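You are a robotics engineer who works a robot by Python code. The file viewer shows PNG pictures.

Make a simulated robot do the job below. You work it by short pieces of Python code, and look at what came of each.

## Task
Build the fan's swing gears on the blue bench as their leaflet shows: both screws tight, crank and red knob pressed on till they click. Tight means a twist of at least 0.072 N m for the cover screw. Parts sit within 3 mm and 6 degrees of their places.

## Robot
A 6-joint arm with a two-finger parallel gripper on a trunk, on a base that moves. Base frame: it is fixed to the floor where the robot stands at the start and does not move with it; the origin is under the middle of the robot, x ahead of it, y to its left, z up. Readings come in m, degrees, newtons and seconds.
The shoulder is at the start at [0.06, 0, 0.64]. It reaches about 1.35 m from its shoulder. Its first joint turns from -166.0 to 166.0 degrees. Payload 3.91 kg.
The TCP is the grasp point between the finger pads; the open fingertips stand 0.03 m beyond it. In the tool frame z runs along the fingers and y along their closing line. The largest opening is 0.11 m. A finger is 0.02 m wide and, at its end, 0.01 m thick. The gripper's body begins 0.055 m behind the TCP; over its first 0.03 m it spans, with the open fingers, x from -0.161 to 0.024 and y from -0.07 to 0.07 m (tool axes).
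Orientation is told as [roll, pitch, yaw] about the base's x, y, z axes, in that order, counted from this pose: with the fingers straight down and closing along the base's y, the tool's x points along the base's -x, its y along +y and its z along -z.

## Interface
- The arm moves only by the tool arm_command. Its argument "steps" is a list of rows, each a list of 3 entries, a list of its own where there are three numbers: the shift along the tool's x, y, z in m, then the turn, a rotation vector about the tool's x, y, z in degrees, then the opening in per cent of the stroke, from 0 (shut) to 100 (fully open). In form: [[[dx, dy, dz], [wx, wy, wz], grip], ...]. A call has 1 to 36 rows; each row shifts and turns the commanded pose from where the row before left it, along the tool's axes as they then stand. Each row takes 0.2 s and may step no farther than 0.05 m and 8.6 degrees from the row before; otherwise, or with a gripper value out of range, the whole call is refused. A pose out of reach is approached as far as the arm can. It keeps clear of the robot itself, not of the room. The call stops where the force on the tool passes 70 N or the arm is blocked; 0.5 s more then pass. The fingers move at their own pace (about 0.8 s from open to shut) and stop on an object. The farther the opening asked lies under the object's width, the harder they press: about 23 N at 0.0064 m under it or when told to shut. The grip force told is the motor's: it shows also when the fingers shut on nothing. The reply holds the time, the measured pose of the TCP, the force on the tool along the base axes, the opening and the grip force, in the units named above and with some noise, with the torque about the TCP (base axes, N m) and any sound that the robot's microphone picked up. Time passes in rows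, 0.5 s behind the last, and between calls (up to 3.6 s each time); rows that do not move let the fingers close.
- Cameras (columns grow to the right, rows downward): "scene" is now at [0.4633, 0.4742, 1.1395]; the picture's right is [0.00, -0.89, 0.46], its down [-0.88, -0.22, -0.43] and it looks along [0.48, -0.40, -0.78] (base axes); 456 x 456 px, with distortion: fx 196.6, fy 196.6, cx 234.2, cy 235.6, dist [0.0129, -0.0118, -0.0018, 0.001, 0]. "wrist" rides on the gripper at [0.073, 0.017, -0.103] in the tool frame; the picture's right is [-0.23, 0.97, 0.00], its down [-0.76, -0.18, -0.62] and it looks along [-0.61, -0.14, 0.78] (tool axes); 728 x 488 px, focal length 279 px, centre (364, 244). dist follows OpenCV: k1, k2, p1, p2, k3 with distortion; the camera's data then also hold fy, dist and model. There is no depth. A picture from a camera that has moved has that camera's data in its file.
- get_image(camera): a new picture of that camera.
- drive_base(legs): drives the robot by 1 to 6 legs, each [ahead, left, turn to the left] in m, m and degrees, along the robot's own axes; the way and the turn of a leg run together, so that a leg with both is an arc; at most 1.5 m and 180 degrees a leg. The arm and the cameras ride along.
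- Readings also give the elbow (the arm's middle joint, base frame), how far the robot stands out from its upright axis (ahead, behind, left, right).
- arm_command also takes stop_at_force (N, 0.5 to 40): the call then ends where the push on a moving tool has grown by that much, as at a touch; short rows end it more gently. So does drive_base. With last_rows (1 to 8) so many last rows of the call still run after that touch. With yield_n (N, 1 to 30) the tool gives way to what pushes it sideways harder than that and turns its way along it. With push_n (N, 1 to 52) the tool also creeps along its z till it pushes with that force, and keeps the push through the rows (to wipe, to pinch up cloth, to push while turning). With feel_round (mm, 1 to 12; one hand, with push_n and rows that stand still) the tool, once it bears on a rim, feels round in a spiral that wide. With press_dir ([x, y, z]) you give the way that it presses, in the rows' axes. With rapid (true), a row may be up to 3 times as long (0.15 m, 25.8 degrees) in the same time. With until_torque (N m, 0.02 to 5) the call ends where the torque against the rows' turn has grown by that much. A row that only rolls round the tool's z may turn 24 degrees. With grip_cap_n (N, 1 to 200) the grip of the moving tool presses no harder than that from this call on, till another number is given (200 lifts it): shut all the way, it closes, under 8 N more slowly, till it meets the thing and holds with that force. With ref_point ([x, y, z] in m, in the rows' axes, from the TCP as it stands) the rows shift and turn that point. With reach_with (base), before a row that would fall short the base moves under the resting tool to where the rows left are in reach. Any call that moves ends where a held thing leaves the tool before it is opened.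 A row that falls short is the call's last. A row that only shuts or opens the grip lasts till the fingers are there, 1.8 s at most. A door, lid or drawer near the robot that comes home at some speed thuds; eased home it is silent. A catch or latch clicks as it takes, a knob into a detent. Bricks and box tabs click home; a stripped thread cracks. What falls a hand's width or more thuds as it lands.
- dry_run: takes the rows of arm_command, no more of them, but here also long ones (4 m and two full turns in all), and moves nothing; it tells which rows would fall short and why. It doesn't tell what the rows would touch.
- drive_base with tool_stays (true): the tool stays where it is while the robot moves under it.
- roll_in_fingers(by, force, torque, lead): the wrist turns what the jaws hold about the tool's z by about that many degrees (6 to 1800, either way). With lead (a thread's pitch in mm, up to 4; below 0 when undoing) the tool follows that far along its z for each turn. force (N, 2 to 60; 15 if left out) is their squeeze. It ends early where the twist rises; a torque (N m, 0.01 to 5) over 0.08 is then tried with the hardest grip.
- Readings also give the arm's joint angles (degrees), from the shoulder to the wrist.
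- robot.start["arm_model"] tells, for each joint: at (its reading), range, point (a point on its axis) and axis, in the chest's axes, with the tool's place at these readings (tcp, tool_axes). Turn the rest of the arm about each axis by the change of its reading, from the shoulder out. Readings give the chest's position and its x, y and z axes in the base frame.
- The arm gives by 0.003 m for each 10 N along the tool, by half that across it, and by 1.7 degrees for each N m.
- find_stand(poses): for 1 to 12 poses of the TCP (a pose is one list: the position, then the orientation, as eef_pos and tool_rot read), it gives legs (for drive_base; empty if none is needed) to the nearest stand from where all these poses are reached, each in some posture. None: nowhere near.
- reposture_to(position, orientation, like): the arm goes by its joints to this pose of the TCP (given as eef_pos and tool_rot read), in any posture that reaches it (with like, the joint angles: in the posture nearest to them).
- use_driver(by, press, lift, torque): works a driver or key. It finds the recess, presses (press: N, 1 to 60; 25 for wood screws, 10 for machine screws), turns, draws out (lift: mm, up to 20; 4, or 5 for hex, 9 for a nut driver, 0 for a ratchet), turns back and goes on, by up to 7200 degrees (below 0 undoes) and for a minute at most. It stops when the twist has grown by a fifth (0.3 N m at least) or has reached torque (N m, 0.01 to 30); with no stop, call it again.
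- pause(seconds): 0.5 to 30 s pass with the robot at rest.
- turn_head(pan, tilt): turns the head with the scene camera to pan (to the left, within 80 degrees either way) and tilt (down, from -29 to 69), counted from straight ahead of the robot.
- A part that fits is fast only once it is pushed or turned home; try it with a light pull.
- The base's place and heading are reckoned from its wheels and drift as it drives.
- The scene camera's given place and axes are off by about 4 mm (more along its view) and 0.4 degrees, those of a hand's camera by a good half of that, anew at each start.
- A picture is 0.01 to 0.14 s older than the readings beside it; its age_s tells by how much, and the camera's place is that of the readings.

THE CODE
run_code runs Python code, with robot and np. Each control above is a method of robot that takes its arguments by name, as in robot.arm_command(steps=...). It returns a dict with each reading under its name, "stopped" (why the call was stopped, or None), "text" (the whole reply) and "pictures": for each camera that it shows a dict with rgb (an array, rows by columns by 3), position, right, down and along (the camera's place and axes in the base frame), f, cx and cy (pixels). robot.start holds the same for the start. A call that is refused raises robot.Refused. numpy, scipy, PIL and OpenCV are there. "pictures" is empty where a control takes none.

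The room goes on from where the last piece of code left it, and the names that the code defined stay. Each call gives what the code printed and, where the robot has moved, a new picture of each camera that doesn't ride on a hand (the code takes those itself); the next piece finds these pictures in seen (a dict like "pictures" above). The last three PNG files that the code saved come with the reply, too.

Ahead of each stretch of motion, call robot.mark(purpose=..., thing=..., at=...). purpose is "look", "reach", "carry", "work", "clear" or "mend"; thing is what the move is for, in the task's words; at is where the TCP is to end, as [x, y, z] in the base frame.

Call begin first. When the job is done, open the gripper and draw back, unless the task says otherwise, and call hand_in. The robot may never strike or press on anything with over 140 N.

Request:
begin()

```text
The code runs in /workdir/runs/start0.
time_s: 0.0
eef_pos: [0.3129, 0.5054, 1.0709]
tool_rot: [0.1, 0.1, 0.0]
force: [-0.2, -0.3, -0.7]
moment: [-0.01, 0.0, 0.02]
width: 0.1101
finger_force: 0.1
joint angles: [-63.5, -3.0, 0.0, 93.4, 0.0, 89.6, 63.5]
elbow: [0.0656, 0.012, 1.2364]
robot x, y, heading: [-0.0004, 0.0016, -0.1]
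stands out: [0.476, 0.305, 0.575, 0.305]
chest position: [0.0615, 0.0016, 0.6392]
chest axes: [[1.0, 0.0, -0.0018], [0.0, 1.0, -0.0016], [0.0018, 0.0016, 1.0]]
head pan, tilt: [-27.2, -28.6]
at 0 s; pictures: scene
```

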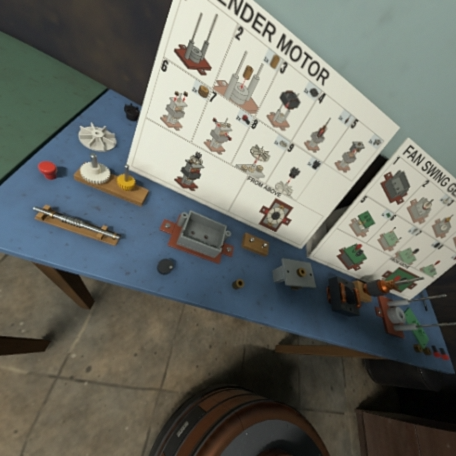

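```python
import json
s=robot.start
for k,v in s.items():
    if k not in('pictures',):
        print(k, v)
for k,p in s['pictures'].items():
    print(k,{a:b for a,b in p.items() if a!='rgb'})
r=robot.get_image(camera='wrist')
print(r['text'])
from PIL import Image
for k,p in r['pictures'].items():
    print(k,{a:b for a,b in p.items() if a!='rgb'})
    Image.fromarray(p['rgb']).save('w.png')
Image.fromarray(s['pictures']['scene']['rgb']).resize((1368,1368),Image.BICUBIC).save('s.png')
print([m for m in dir(robot) if not m.startswith('_')])
```

```text
stopped None
text time_s: 0.0
eef_pos: [0.3129, 0.5054, 1.0709]
tool_rot: [0.1, 0.1, 0.0]
force: [-0.2, -0.3, -0.7]
moment: [-0.01, 0.0, 0.02]
width: 0.1101
finger_force: 0.1
joint angles: [-63.5, -3.0, 0.0, 93.4, 0.0, 89.6, 63.5]
elbow: [0.0656, 0.012, 1.2364]
robot x, y, heading: [-0.0004, 0.0016, -0.1]
stands out: [0.476, 0.305, 0.575, 0.305]
chest position: [0.0615, 0.0016, 0.6392]
chest axes: [[1.0, 0.0, -0.0018], [0.0, 1.0, -0.0016], [0.0018, 0.0016, 1.0]]
head pan, tilt: [-27.2, -28.6]
time_s 0.0
eef_pos [0.3129, 0.5054, 1.0709]
tool_rot [0.1, 0.1, 0.0]
force [-0.2, -0.3, -0.7]
moment [-0.01, 0.0, 0.02]
width 0.1101
finger_force 0.1
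joint angles [-63.5, -3.0, 0.0, 93.4, 0.0, 89.6, 63.5]
elbow [0.0656, 0.012, 1.2364]
robot x, y, heading [-0.0004, 0.0016, -0.1]
stands out [0.476, 0.305, 0.575, 0.305]
chest position [0.0615, 0.0016, 0.6392]
chest axes [[1.0, 0.0, -0.0018], [0.0, 1.0, -0.0016], [0.0018, 0.0016, 1.0]]
head pan, tilt [-27.2, -28.6]
arm_model {'at': [-63.54, -3.04, 0.0, 93.42, -0.02, 89.56, 63.55], 'range': [[-164.0, 164.0], [-84.0, 118.0], [0.0, 0.0], [2.0, 147.0], [-164.0, 164.0], [-115.0, 115.0], [-172.0, 172.0]], 'point': [[-0.0009, -0.0008, -0.1494], [-0.0011, -0.001, 0.0006], [-0.0056, -0.0098, 0.1782], [0.0044, 0.0112, 0.5951], [0.0824, 0.1681, 0.6406], [0.2482, 0.5012, 0.639], [0.2484, 0.5014, 0.569]], 'axis': [[0.0018, 0.0016, -1.0], [-0.8953, 0.4456, -0.0009], [0.0, 0.0, 0.0], [-0.8953, 0.4456, -0.0009], [0.4456, 0.8952, -0.0043], [-0.8953, 0.4456, -0.0012], [0.0026, 0.0025, -1.0]], 'slides': [False, False, False, False, False, False, False], 'tcp': [0.2488, 0.5017, 0.434], 'tool_axes': [[-1.0, 0.0002, -0.0026], [0.0001, 1.0, 0.0025], [0.0026, 0.0025, -1.0]]}
scene {'position': array([0.4633, 0.4742, 1.1395]), 'right': array([ 3.000e-04, -8.893e-01,  4.574e-01]), 'down': array([-0.878 , -0.2191, -0.4255]), 'along': array([ 0.4787, -0.4014, -0.7809]), 'f': 196.6, 'cx': 234.2, 'cy': 235.6, 'fy': 196.6, 'dist': array([ 0.0129, -0.0118, -0.0018,  0.001 ,  0.    ]), 'model': 'radial', 'age_s': 0.098}
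wrist {'position': array([0.2383, 0.5233, 1.1723]), 'right': array([ 0.2271,  0.9739, -0.002 ]), 'down': array([ 0.763 , -0.1766,  0.6217]), 'along': array([ 0.6052, -0.1427, -0.7832]), 'f': 278.8, 'cx': 364.0, 'cy': 244.0, 'age_s': 0.093}
taken
wrist {'position': array([0.2383, 0.5233, 1.1723]), 'right': array([ 0.2271,  0.9739, -0.002 ]), 'down': array([ 0.763 , -0.1766,  0.6217]), 'along': array([ 0.6052, -0.1427, -0.7832]), 'f': 278.8, 'cx': 364.0, 'cy': 244.0, 'age_s': 0.093}
['Refused', 'start']
at 0 s; pictures: w.png, s.png
```

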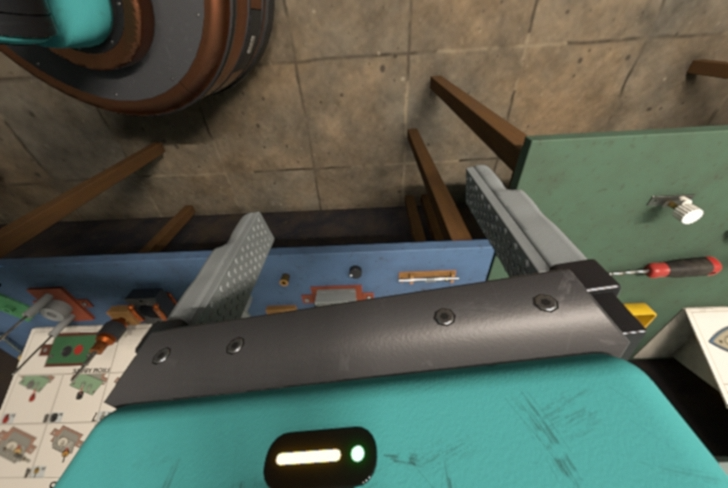

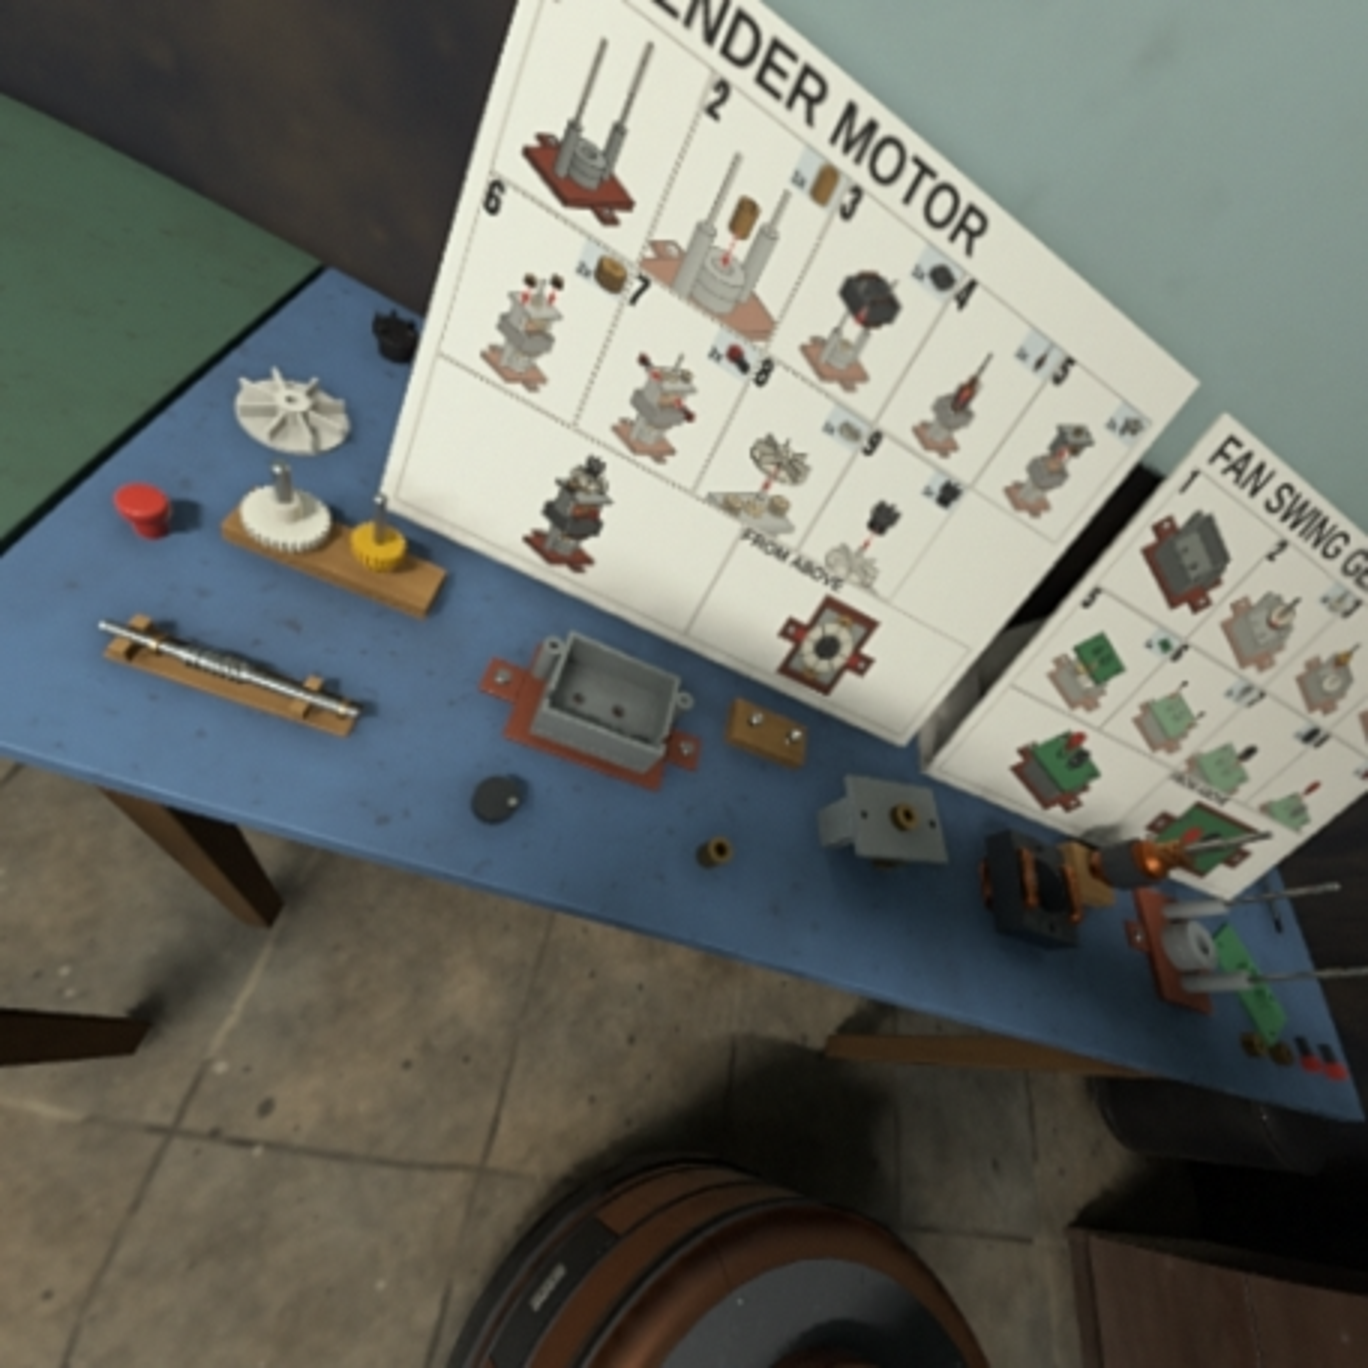

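```python
import cv2
from scipy.spatial.transform import Rotation as Rot
np.set_printoptions(precision=4,suppress=True,linewidth=150)
def ray(p,u,v):
    f=p['f'];fy=p.get('fy',f)
    if 'dist' in p and p['dist'] is not None:
        K=np.array([[f,0,p['cx']],[0,fy,p['cy']],[0,0,1.]])
        x,y=cv2.undistortPoints(np.array([[[u,v]]],float),K,np.array(p['dist'],float))[0,0]
    else:
        x=(u-p['cx'])/f;y=(v-p['cy'])/fy
    d=x*np.array(p['right'])+y*np.array(p['down'])+np.array(p['along'])
    return np.array(p['position'],float),d/np.linalg.norm(d)
def proj(p,P):
    P=np.atleast_2d(P)-np.array(p['position'])
    c=np.stack([P@p['right'],P@p['down'],P@p['along']],1)
    f=p['f'];fy=p.get('fy',f)
    K=np.array([[f,0,p['cx']],[0,fy,p['cy']],[0,0,1.]])
    d=np.array(p['dist'],float) if 'dist' in p else np.zeros(5)
    return cv2.projectPoints(c,np.zeros(3),np.zeros(3),K,d)[0][:,0].squeeze()
def onz(p,u,v,z):
    o,d=ray(p,u,v);return o+d*(z-o[2])/d[2]
def tri(*obs):
    A=np.zeros((3,3));b=np.zeros(3);rs=[]
    for p,u,v in obs:
        o,d=ray(p,u,v);M=np.eye(3)-np.outer(d,d);A+=M;b+=M@o;rs.append((M,o))
    X=np.linalg.solve(A,b)
    return X,[round(float(np.linalg.norm(M@(X-o))*1000),2) for M,o in rs]
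def crop(p,u0,v0,u1,v1,sc=6,name='c.png',grid=10):
    im=p['rgb'] if isinstance(p,dict) else p
    u0=max(0,int(u0));v0=max(0,int(v0));u1=min(im.shape[1],int(u1));v1=min(im.shape[0],int(v1))
    c=cv2.resize(im[v0:v1,u0:u1],None,fx=sc,fy=sc,interpolation=cv2.INTER_CUBIC).copy()
    if grid:
        for u in range((u0//grid+1)*grid,u1,grid):
            x=int((u-u0+0.5)*sc);cv2.line(c,(x,0),(x,8),(255,255,0),1);cv2.putText(c,str(u),(x-12,20),0,0.4,(255,255,0),1)
        for v in range((v0//grid+1)*grid,v1,grid):
            y=int((v-v0+0.5)*sc);cv2.line(c,(0,y),(8,y),(255,255,0),1);cv2.putText(c,str(v),(10,y+4),0,0.4,(255,255,0),1)
    if name: Image.fromarray(c).save(name)
    return c
S0=robot.start['pictures']['scene'];W0=r['pictures']['wrist']
print(tri((S0,239.7,282.7),(W0,285,281)))
print(tri((S0,166,266),(W0,355,271.5)))
crop(W0,0,230,364,488,4,'a.png',20)
crop(W0,300,100,728,400,3,'b.png',20)
crop(S0,290,130,456,380,6,'c.png',20)
```

```text
(array([0.5618, 0.2995, 0.8199]), [1.05, 1.05])
(array([0.5741, 0.4304, 0.8127]), [2.6, 2.6])
at 0 s; pictures: a.png, b.png, c.png
```

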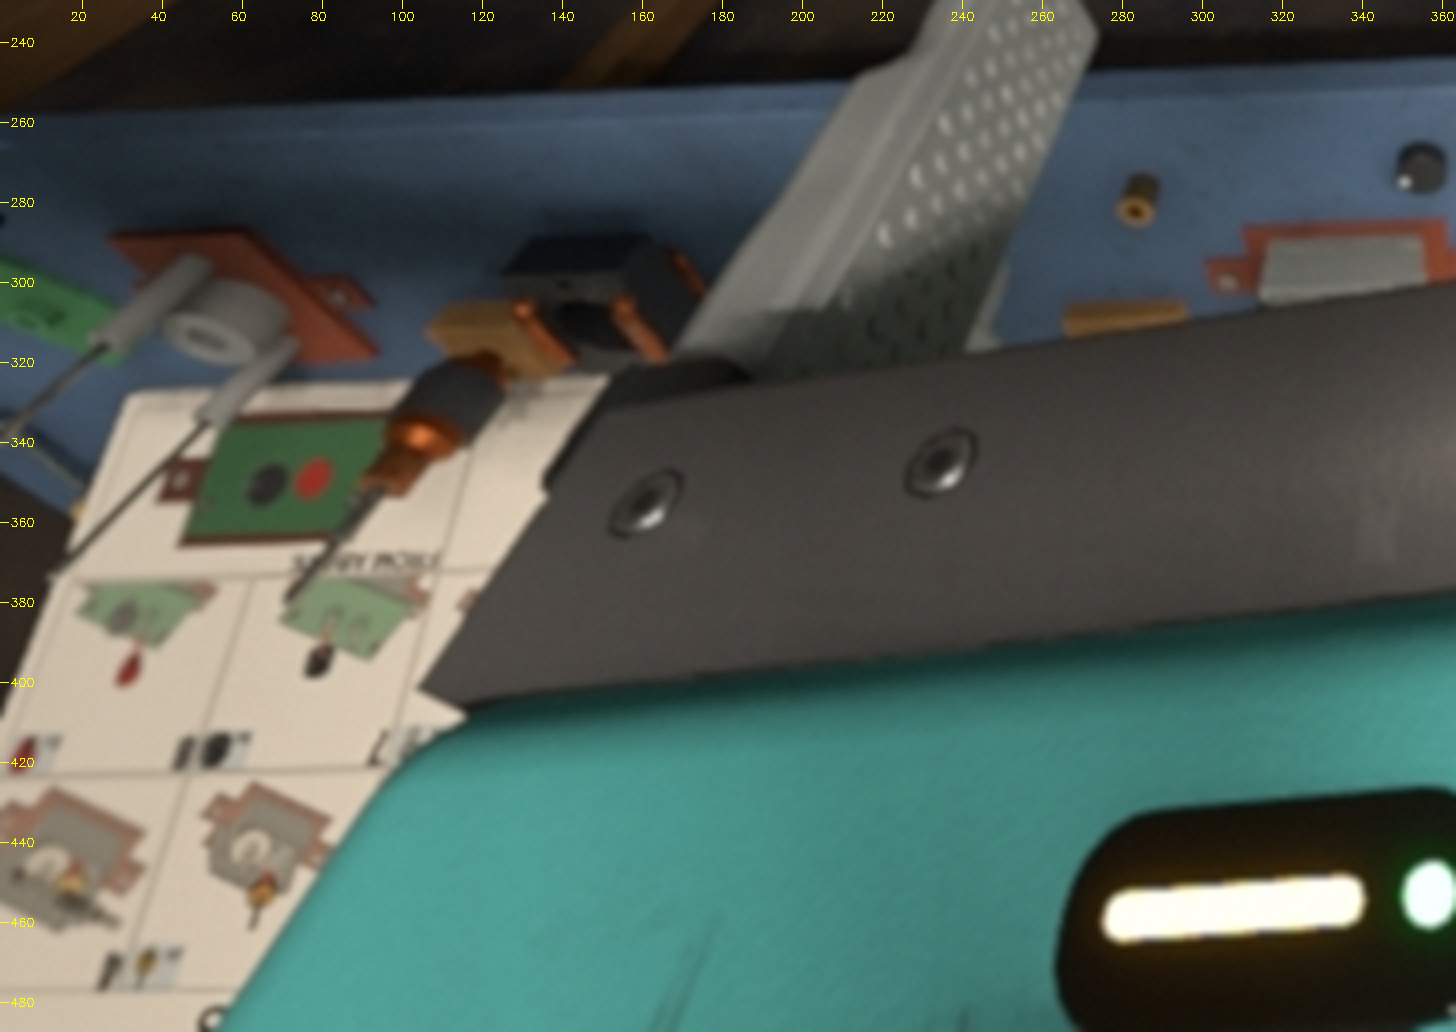

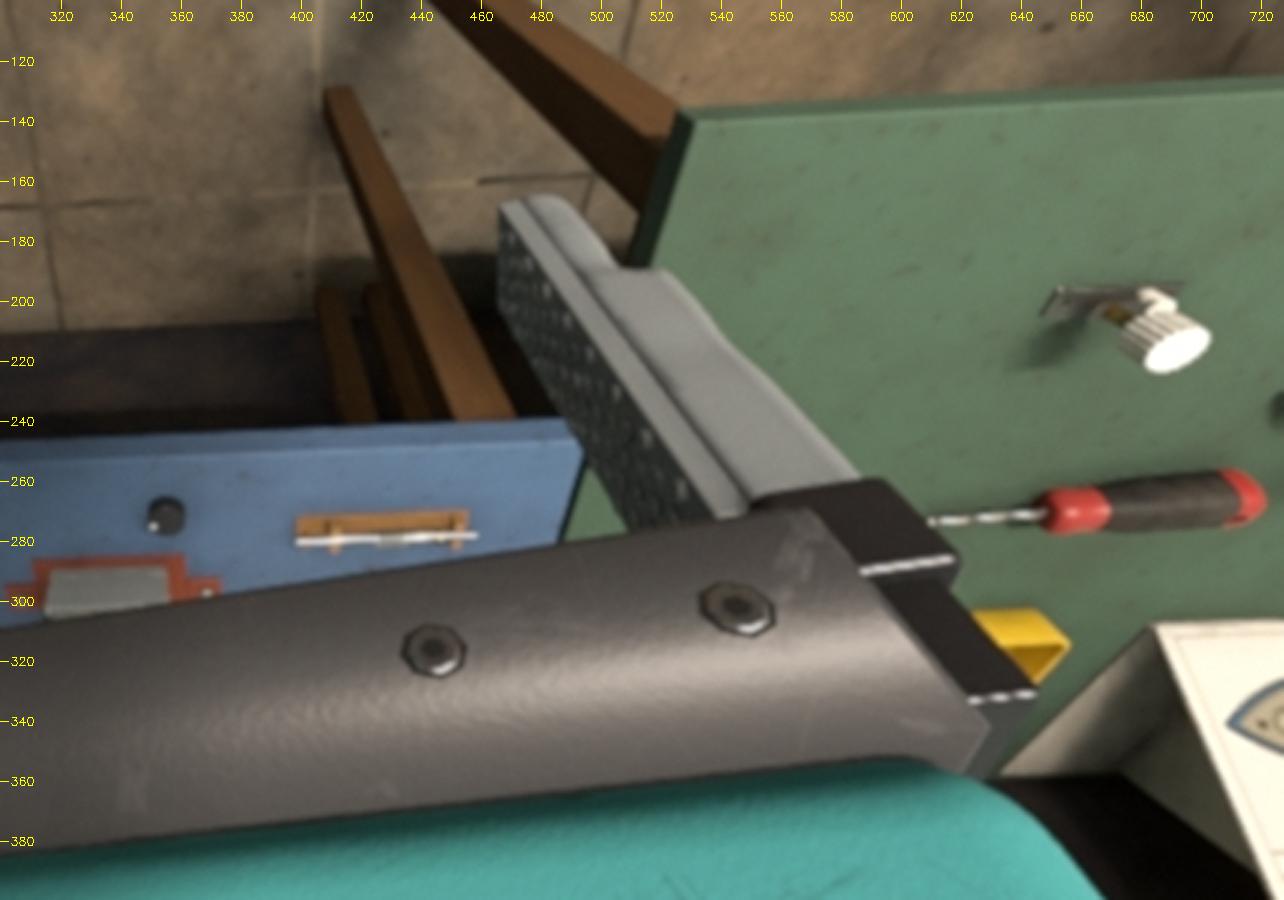

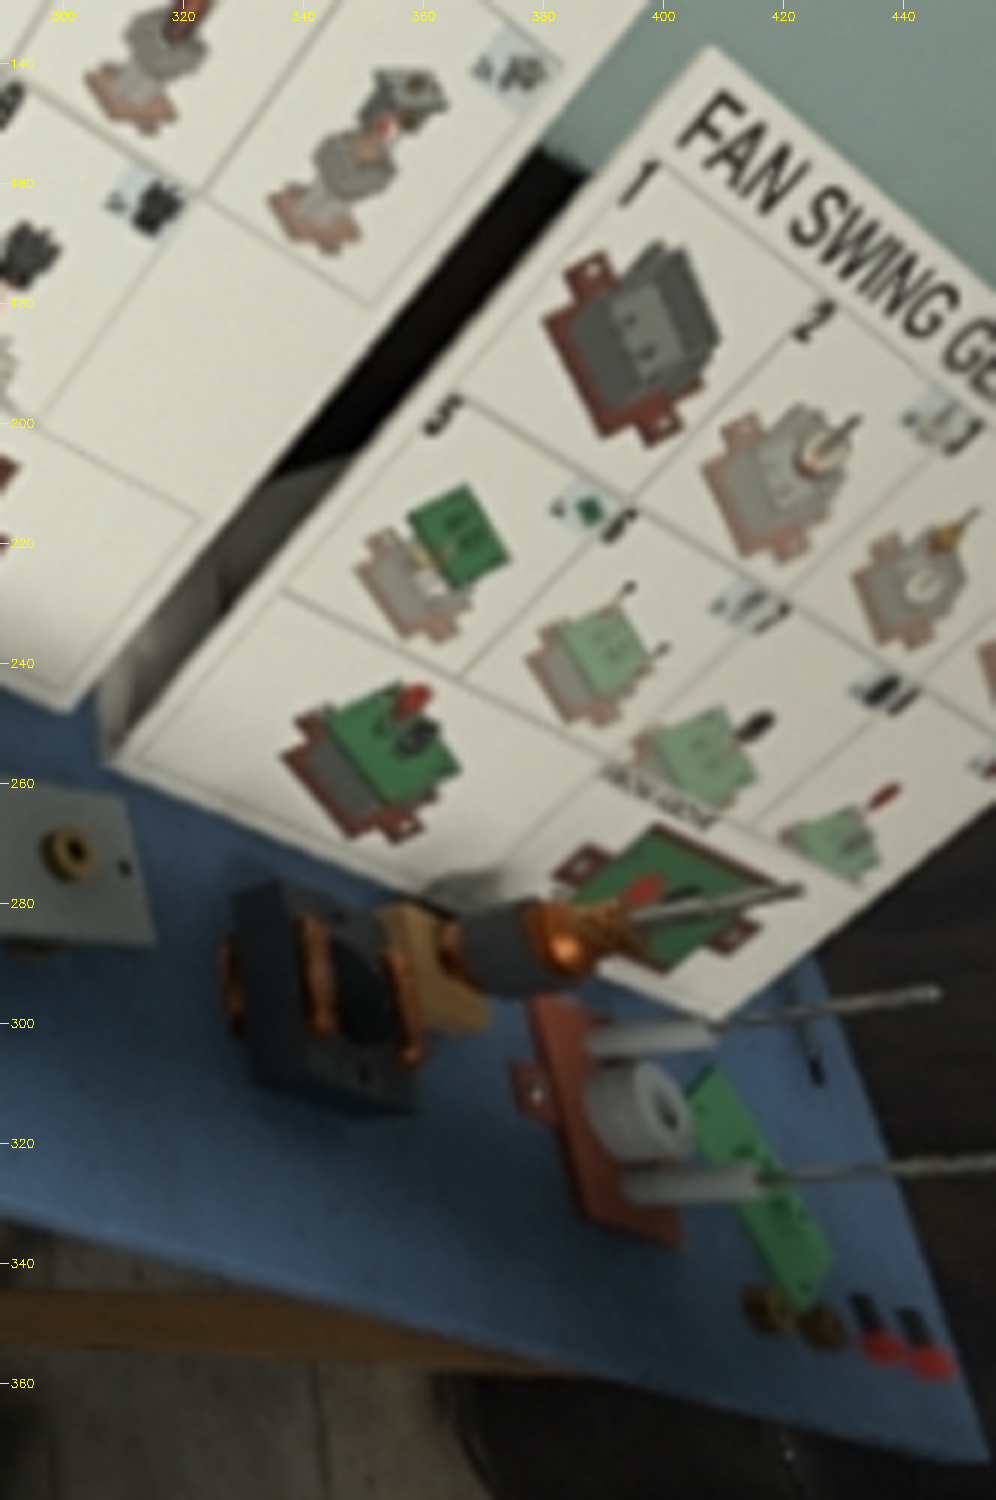

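```python
def ortho(p,x0,x1,y0,y1,z,res=0.001,name='o.png',grid=0.05):
    # picture: up=+x, left=+y
    xs=np.arange(x1,x0,-res);ys=np.arange(y1,y0,-res)
    X,Y=np.meshgrid(xs,ys,indexing='ij')
    P=np.stack([X.ravel(),Y.ravel(),np.full(X.size,z)],1)-p['position']
    cz=P@p['along'];a=(P@p['right'])/cz;b=(P@p['down'])/cz
    if 'dist' in p:
        k1,k2,p1,p2,k3=p['dist'];r2=a*a+b*b;bad=r2>3.2;q=1+k1*r2+k2*r2**2+k3*r2**3
        a,b=a*q+2*p1*a*b+p2*(r2+2*a*a),b*q+p1*(r2+2*b*b)+2*p2*a*b
        a[bad]=99
    u=a*p['f']+p['cx'];v=b*p.get('fy',p['f'])+p['cy'];u[cz<=0]=-99
    im=cv2.remap(p['rgb'],u.reshape(X.shape).astype('f4'),v.reshape(X.shape).astype('f4'),cv2.INTER_CUBIC)
    if grid:
        for x in np.arange(np.ceil(x0/grid)*grid,x1,grid):
            i=int(round((x1-x)/res));cv2.line(im,(0,i),(10,i),(255,255,0),1);cv2.putText(im,'%.3f'%x,(12,i+4),0,0.4,(255,255,0),1)
            for y in np.arange(np.ceil(y0/grid)*grid,y1,grid):
                j=int(round((y1-y)/res));cv2.circle(im,(j,i),1,(255,255,0),-1)
        for y in np.arange(np.ceil(y0/grid)*grid,y1,grid):
            j=int(round((y1-y)/res));cv2.line(im,(j,0),(j,10),(255,255,0),1);cv2.putText(im,'%.3f'%y,(j-18,22),0,0.4,(255,255,0),1)
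    if name: Image.fromarray(im).save(name)
    return im
ortho(S0,0.4,1.0,-0.6,0.8,0.80,0.001,'a.png')
ortho(W0,0.0,1.0,-0.6,1.3,0.80,0.0013,'b.png',0.1)
for n,(u,v) in dict(l1a=(380,505),l1b=(903,745),l2a=(922,770),l2b=(1228,900),knob=(150,525),gear=(285,530),pin=(378,555),box=(600,720),screws=(770,735),cover=(1255,985),key=(1277,915)).items():
    print(n,onz(S0,u/3,v/3,0.8))
```

```text
l1a [0.7613 0.5349 0.8   ]
l1b [0.6825 0.1016 0.8   ]
l2a [0.6621 0.084  0.8   ]
l2b [ 0.5891 -0.3587  0.8   ]
knob [0.6984 0.6312 0.8   ]
gear [0.7203 0.5756 0.8   ]
pin [0.7219 0.5268 0.8   ]
box [0.6424 0.376  0.8   ]
screws [0.6613 0.2415 0.8   ]
cover [ 0.502  -0.3443  0.8   ]
key [ 0.5801 -0.4619  0.8   ]
at 0 s; pictures: a.png, b.png
```

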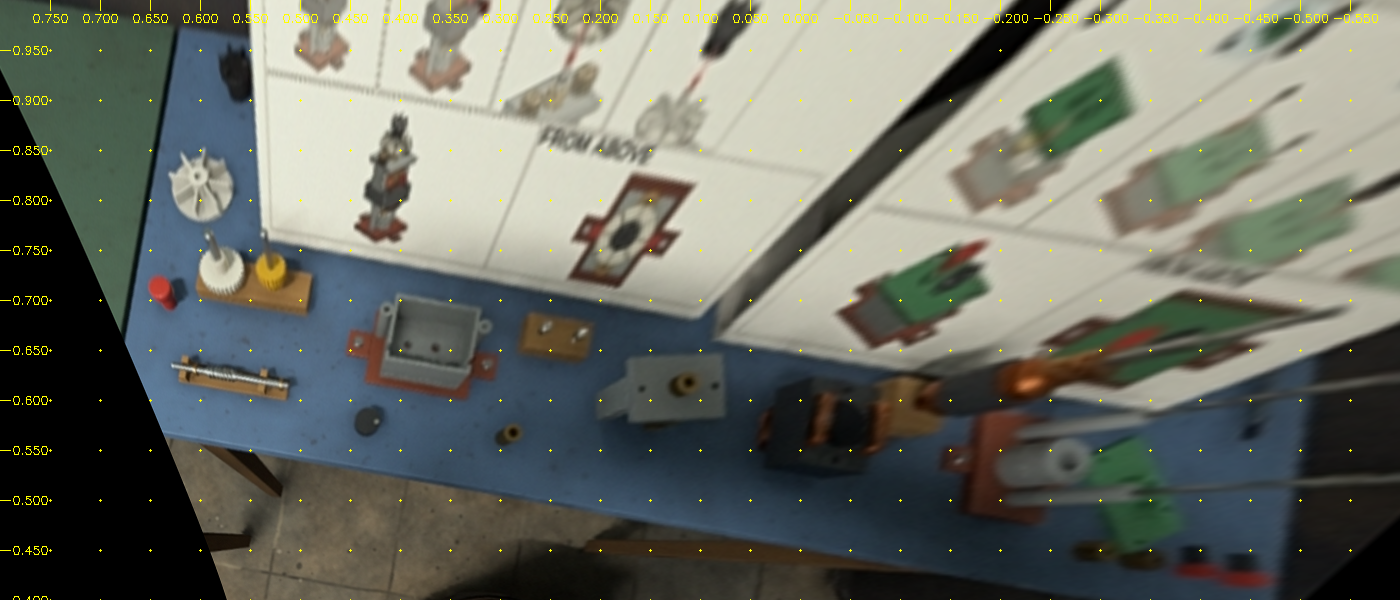

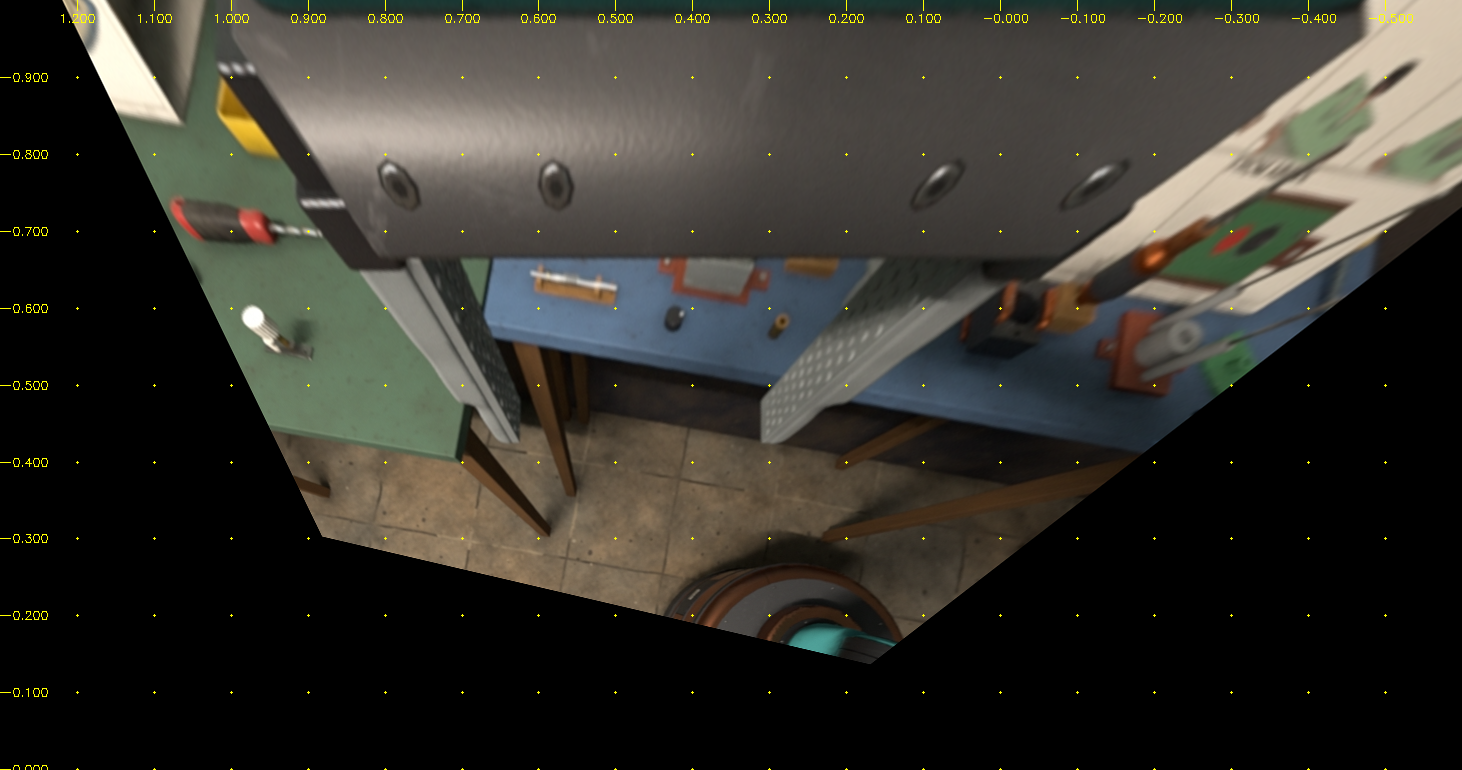

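```python
def onplane(p,u,v,P0,n):
    o,d=ray(p,u,v);return o+d*((P0-o)@n)/(d@n)
a=onz(S0,380/3,505/3,.8);b=onz(S0,903/3,745/3,.8);e=(a-b)/np.linalg.norm(a-b)
t=onplane(S0,1197/3,381/3,b,e);print(b,t,np.linalg.norm(t-b),np.degrees(np.arccos((t-b)[2]/np.linalg.norm(t-b))),np.degrees(np.arctan2(e[0],e[1])))
a2=onz(S0,922/3,770/3,.8)
t=onplane(S0,1225/3,413/3,a2,e);print(a2,t,np.linalg.norm(t-a2),np.degrees(np.arccos((t-a2)[2]/np.linalg.norm(t-a2))))
print('rotor tip',tri((S0,423,278),(W0,72,380)))
print('rod tip',tri((S0,446,295),(W0,12,374)))
R0=np.diag([-1.,1,-1])
def RM(rpy): return Rot.from_euler('xyz',rpy,degrees=True).as_matrix()@R0
def RPY(R): return Rot.from_matrix(R@R0.T).as_euler('xyz',degrees=True)
for k,p in (('s',S0),('w',W0)):
    R=RM(s['tool_rot']);print(k,R.T@(p['position']-s['eef_pos']),R.T@p['right'],R.T@p['down'],R.T@p['along'])
print(r.keys())
```

```text
[0.6825 0.1016 0.8   ] [0.8401 0.0729 1.0741] 0.31749648646105066 30.305148239296116 10.304411485293924
[0.6621 0.084  0.8   ] [0.8183 0.0556 1.0743] 0.3168517968179193 30.052280816531457
rotor tip (array([ 0.5805, -0.055 ,  0.9566]), [5.3, 5.3])
rod tip (array([ 0.5575, -0.1652,  0.9462]), [5.89, 5.89])
s [-0.1503 -0.0311 -0.0689] [ 0.0005 -0.8885 -0.459 ] [ 0.8773 -0.2198  0.4266] [-0.4801 -0.4028  0.7794]
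w [ 0.0748  0.0181 -0.1012] [-0.2271  0.9739  0.0033] [-0.7619 -0.1755 -0.6233] [-0.6066 -0.1441  0.7819]
dict_keys(['stopped', 'text', 'taken', 'pictures'])
at 0 s; pictures: none, as the robot has not moved
```

```python
from scipy.spatial.transform import Slerp
from scipy.ndimage import gaussian_filter1d
LAST=dict(robot.start)
def cur(): return np.array(LAST['eef_pos'],float),RM(LAST['tool_rot'])
def torows(poses,grips,start):
    p,R=start;rows=[]
    for (q,Q),g in zip(poses,grips):
        rows.append([[float(x) for x in R.T@(q-p)],[float(x) for x in Rot.from_matrix(R.T@Q).as_rotvec(degrees=True)],float(np.clip(g,0,100))])
        p,R=q,Q
    return rows
GRIP=100.
def plan(wps,start=None,v=0.04,w=7.5,blend=0.8,g0=None):
    # wps: list of (pos,rpy or R,grip%). corners are rounded, start and end eased
    start=start or cur();g0=GRIP if g0 is None else g0
    P=[start[0]];Rs=[start[1]];G=[g0]
    for q,o,g in wps:
        P.append(np.array(q,float));Rs.append(Rs[-1] if o is None else (RM(o) if np.ndim(o)==1 else o));G.append(G[-1] if g is None else g)
    T=[0]
    for i in range(1,len(P)):
        T.append(T[-1]+max(np.linalg.norm(P[i]-P[i-1])/v,np.degrees(Rot.from_matrix(Rs[i-1].T@Rs[i]).magnitude())/w,1e-3))
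    T=np.array(T);P=np.array(P);sl=Slerp(T,Rot.from_matrix(np.array(Rs)))
    L=T[-1];n=int(np.ceil(L+1.0)) if L>0.5 else 1
    sp=np.ones(n)
    if n>=3: sp[0]=sp[-1]=0.5
    ts=np.cumsum(sp)/sp.sum()*L;ts[-1]=L
    def pos(t): return np.array([np.interp(t,T,P[:,k]) for k in range(3)])
    poses=[];gr=[]
    for t in ts:
        h=min(blend,t,L-t)
        poses.append((np.mean([pos(t+d) for d in np.linspace(-h,h,9)],0),sl(min(t,L)).as_matrix()))
        gr.append(G[min(len(G)-1,int(np.searchsorted(T,t-1e-9)))])
    return torows(poses,gr,start),poses
def show(r):
    print('t',r.get('time_s'),'pos',r['eef_pos'],'rot',r['tool_rot'],'F',r['force'],'M',r['moment'],'w',r['width'],'ff',r['finger_force'],'J',r['joint angles'],'STOP',r['stopped'])
    known=('time_s','eef_pos','tool_rot','force','moment','width','finger_force','joint angles','elbow','robot x, y, heading','stands out','chest position','chest axes','head pan, tilt')
    for l in r['text'].split('\n'):
        if l.split(':')[0] not in known: print('   >',l)
LOG=[]
def upd(r):
    global LAST
    LAST=r;LOG.append({k:v for k,v in r.items() if k!='pictures'});show(r);return r
def send(rows,**kw):
    global GRIP
    for i in range(0,len(rows),36):
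        r=upd(robot.arm_command(steps=rows[i:i+36],**kw));GRIP=rows[i:i+36][-1][2]
        if r['stopped']: break
    return r
def go(wps,v=0.04,w=7.5,blend=0.8,start=None,**kw):
    rows,_=plan(wps,start,v,w,blend);return send(rows,**kw)
def dry(wps,**k):
    rows,_=plan(wps,**k);print(len(rows),'rows');print(robot.dry_run(steps=rows[:36])['text'])
def snap(cam,n=1):
    ps=[robot.get_image(camera=cam)['pictures'][cam] for _ in range(n)]
    p=dict(ps[-1]);p['rgb']=np.clip(np.mean([q['rgb'].astype('f4') for q in ps],0)+.5,0,255).astype('u1')
    for k in('position','right','down','along'): p[k]=np.mean([q[k] for q in ps],0)
    p['tcp']=cur();p['sd']=np.std([q['position'] for q in ps],0);p['cam']=cam;p['head']=LAST['head pan, tilt']
    return p
S0b=snap('scene',4);W0b=snap('wrist',4);print(S0b['position'],S0b['sd'],W0b['position'],W0b['sd'])
Rl=RM([0,-25,-10]);print(Rl)
pl=np.array([0.525,-0.12,1.075])-Rl@np.array([-0.1503,-0.0311,-0.0689]);print(pl)
dry([([0.36,0.1,1.02],[0,-17,-7],100),(pl,Rl,100)])
crop(S0b,20,110,290,300,5,'a.png',20)
```

```text
[0.4633 0.4742 1.1395] [0. 0. 0.] [0.2383 0.5233 1.1723] [0. 0. 0.]
[[-0.8925  0.1736  0.4162]
 [ 0.1574  0.9848 -0.0734]
 [-0.4226  0.     -0.9063]]
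[ 0.4249 -0.0708  0.949 ]
17 rows
every row is in reach
at 0 s; pictures: scene, a.png
```

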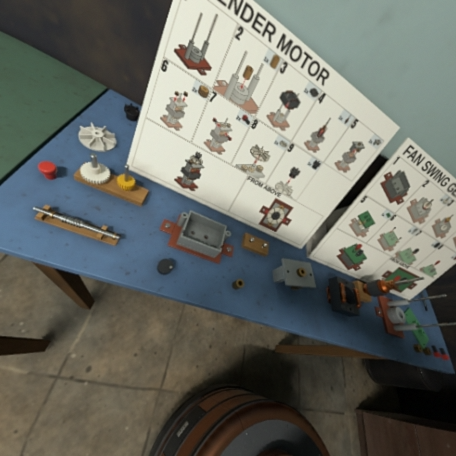

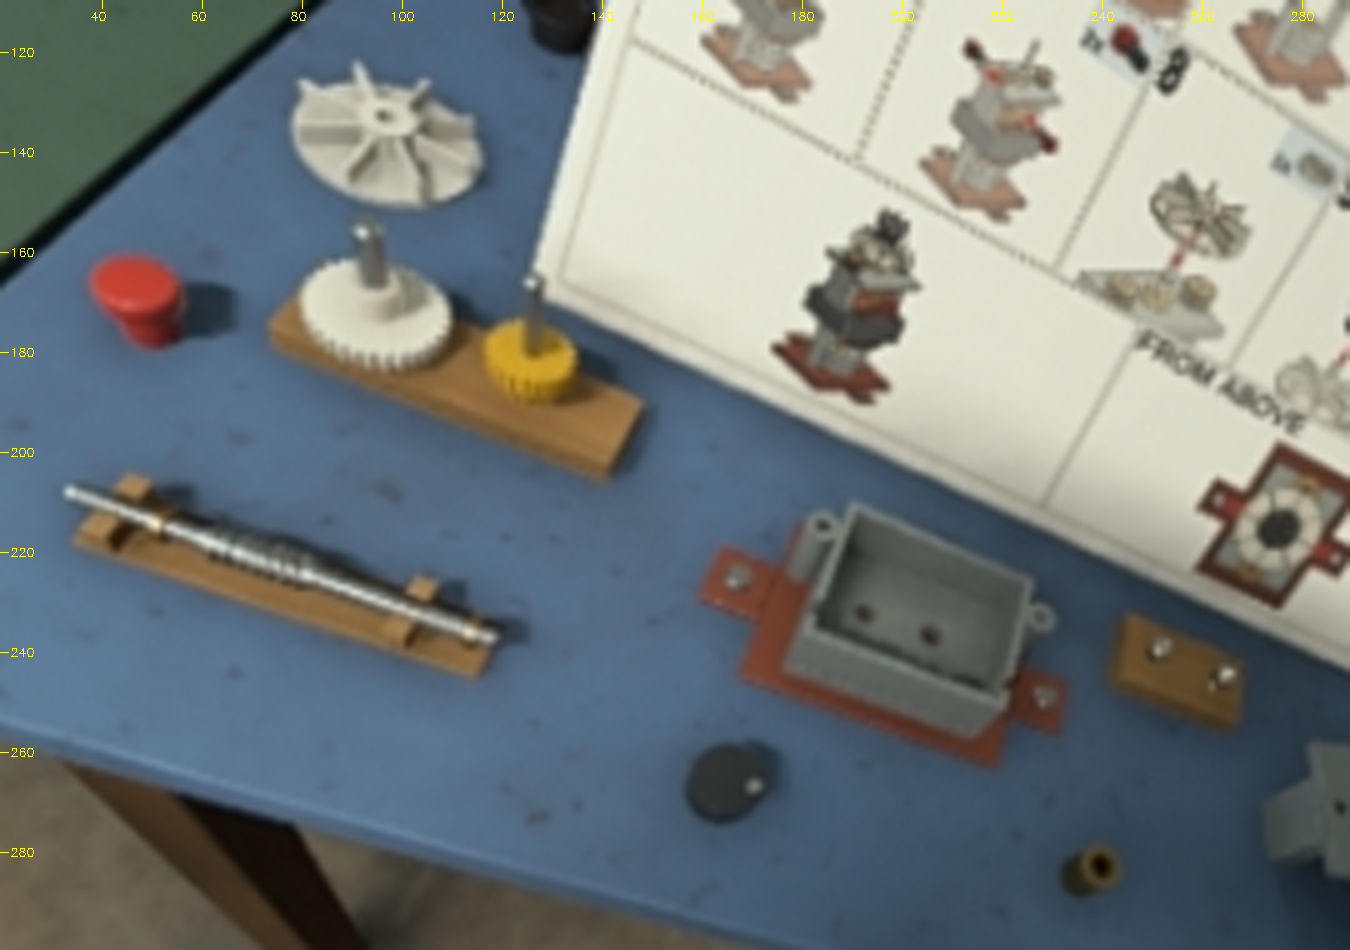

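```python
robot.mark(purpose='look',thing='fan swing gears leaflet',at=[float(x) for x in pl])
r=go([([0.37,0.12,1.01],[0,-17,-7],100),(pl,Rl,100)])
S1=snap('scene',6);W1=snap('wrist',4)
print({a:b for a,b in S1.items() if a!='rgb'})
crop(S1,0,0,456,456,3,'a.png',20);crop(W1,0,0,728,488,2,'b.png',20)
```

```text
t 4.7 pos [0.4248, -0.0699, 0.9503] rot [0.1, -25.1, -10.0] F [0.0, 0.9, 0.0] M [-0.01, 0.01, -0.01] w 0.1101 ff 0.0 J [11.4, -30.9, 0.0, 129.5, 0.9, 56.3, -1.7] STOP None
   > joints allow a turn about the tool's z of: [170.0, -170.0]
{'position': array([ 0.524 , -0.1196,  1.0769]), 'right': array([-0.3439, -0.8438,  0.4119]), 'down': array([-0.6424, -0.1085, -0.7586]), 'along': array([ 0.6849, -0.5255, -0.5048]), 'f': 196.6, 'cx': 234.2, 'cy': 235.6, 'fy': 196.6, 'dist': array([ 0.0129, -0.0118, -0.0018,  0.001 ,  0.    ]), 'model': 'radial', 'age_s': 0.112, 'tcp': (array([ 0.4248, -0.0699,  0.9503]), array([[-0.8918,  0.1729,  0.4181],
       [ 0.1573,  0.9849, -0.0719],
       [-0.4242,  0.0016, -0.9056]])), 'sd': array([0., 0., 0.]), 'cam': 'scene', 'head': [-27.2, -28.6]}
at 5 s; pictures: scene, a.png, b.png
```

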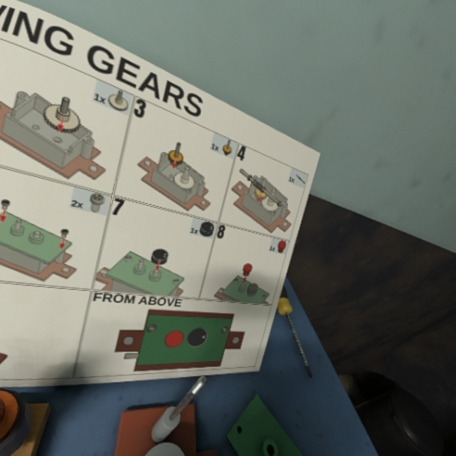

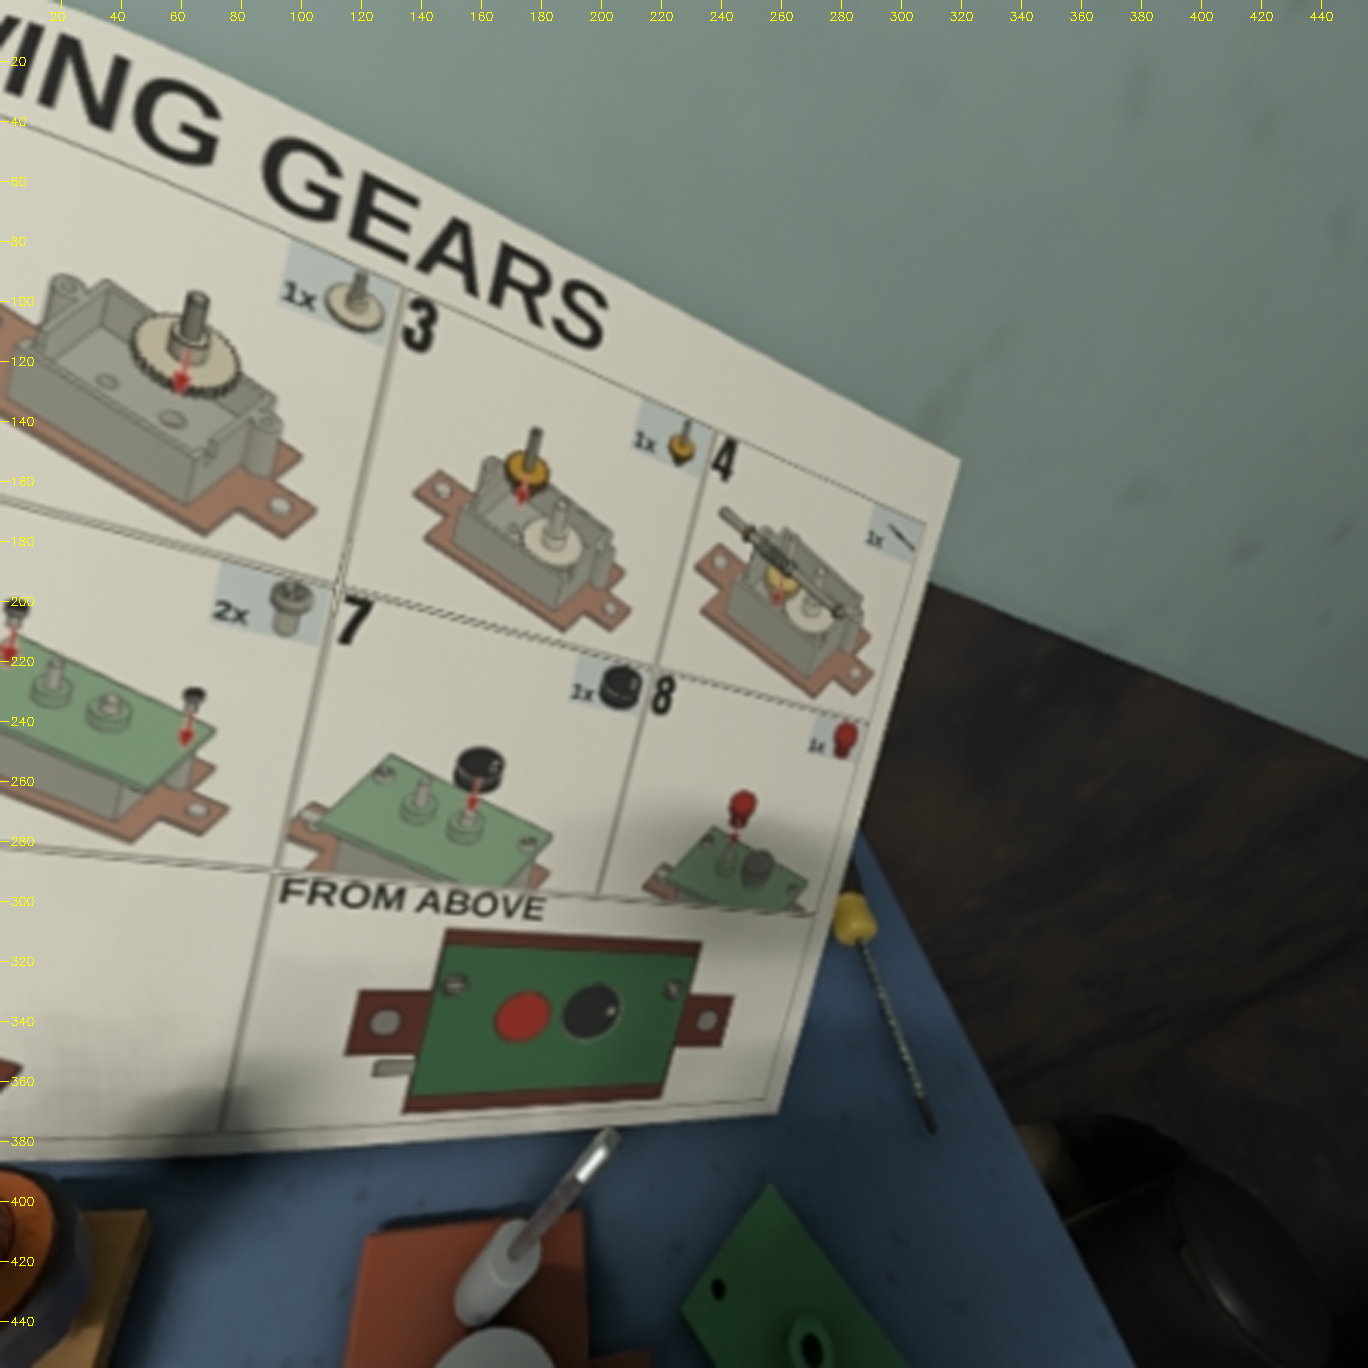

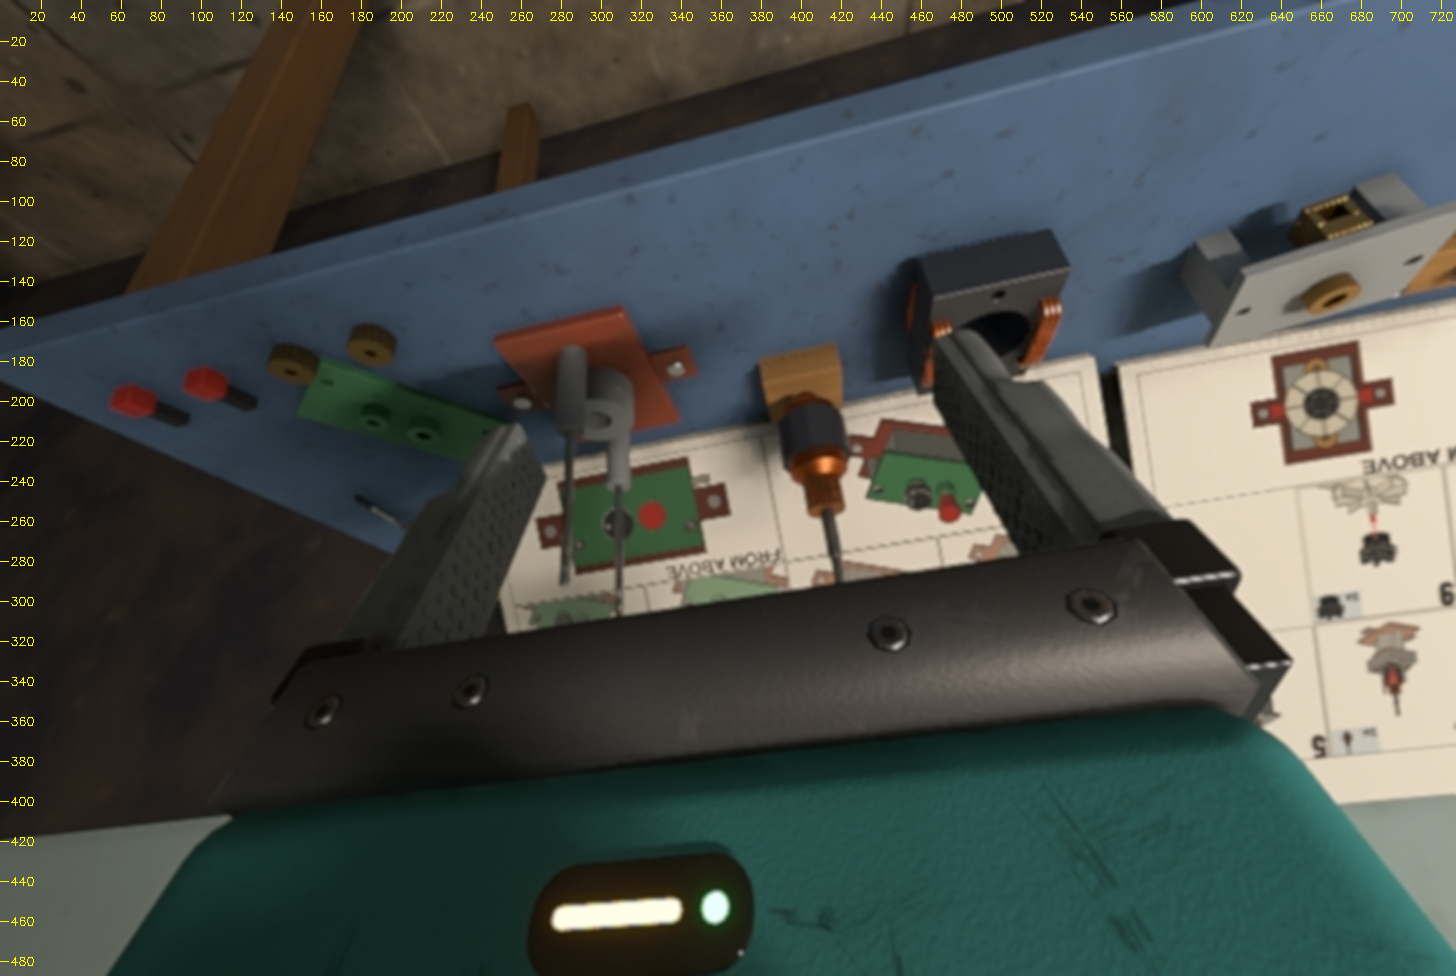

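```python
robot.mark(purpose='look',thing='cover, screwdriver and leaflet',at=[float(x) for x in pl])
upd(robot.turn_head(pan=-38,tilt=8))
S2=snap('scene',8)
upd(robot.turn_head(pan=3,tilt=-28.6))
S3=snap('scene',8)
crop(S2,0,0,456,456,3,'a.png',20);crop(S3,0,0,456,456,3,'b.png',20)
for p in (S1,S2,S3,W1):
    R=p['tcp'][1];print(p['head'],R.T@(p['position']-p['tcp'][0]),R.T@p['right'],R.T@p['down'],R.T@p['along'])
```

```text
t 6.1 pos [0.4249, -0.0699, 0.9503] rot [0.1, -25.1, -10.0] F [0.0, -0.3, 0.3] M [0.02, 0.04, -0.03] w 0.1101 ff 0.1 J [11.4, -30.9, 0.0, 129.5, 0.9, 56.3, -1.8] STOP None
t 7.6 pos [0.4249, -0.0699, 0.9503] rot [0.1, -25.1, -9.9] F [0.7, 0.5, -0.5] M [-0.02, -0.01, 0.02] w 0.1101 ff 0.0 J [11.4, -30.9, 0.0, 129.5, 0.9, 56.3, -1.8] STOP None
[-27.2, -28.6] [-0.15   -0.0316 -0.0696] [-0.0007 -0.8899 -0.4561] [ 0.8776 -0.2191  0.4262] [-0.4793 -0.3999  0.7813]
[-38.0, 7.9] [-0.0966 -0.0582 -0.0562] [-0.0009 -0.7889 -0.6146] [ 0.9906  0.0835 -0.1086] [ 0.137  -0.6089  0.7813]
[3.0, -28.7] [-0.15    0.0029 -0.0622] [ 0.0008 -0.9987  0.0516] [0.8776 0.0253 0.4788] [-0.4795  0.0448  0.8764]
[-27.2, -28.6] [ 0.0737  0.0146 -0.1026] [-0.2278  0.9737 -0.0011] [-0.7616 -0.1789 -0.623 ] [-0.6068 -0.1411  0.7824]
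at 8 s; pictures: scene, a.png, b.png
```

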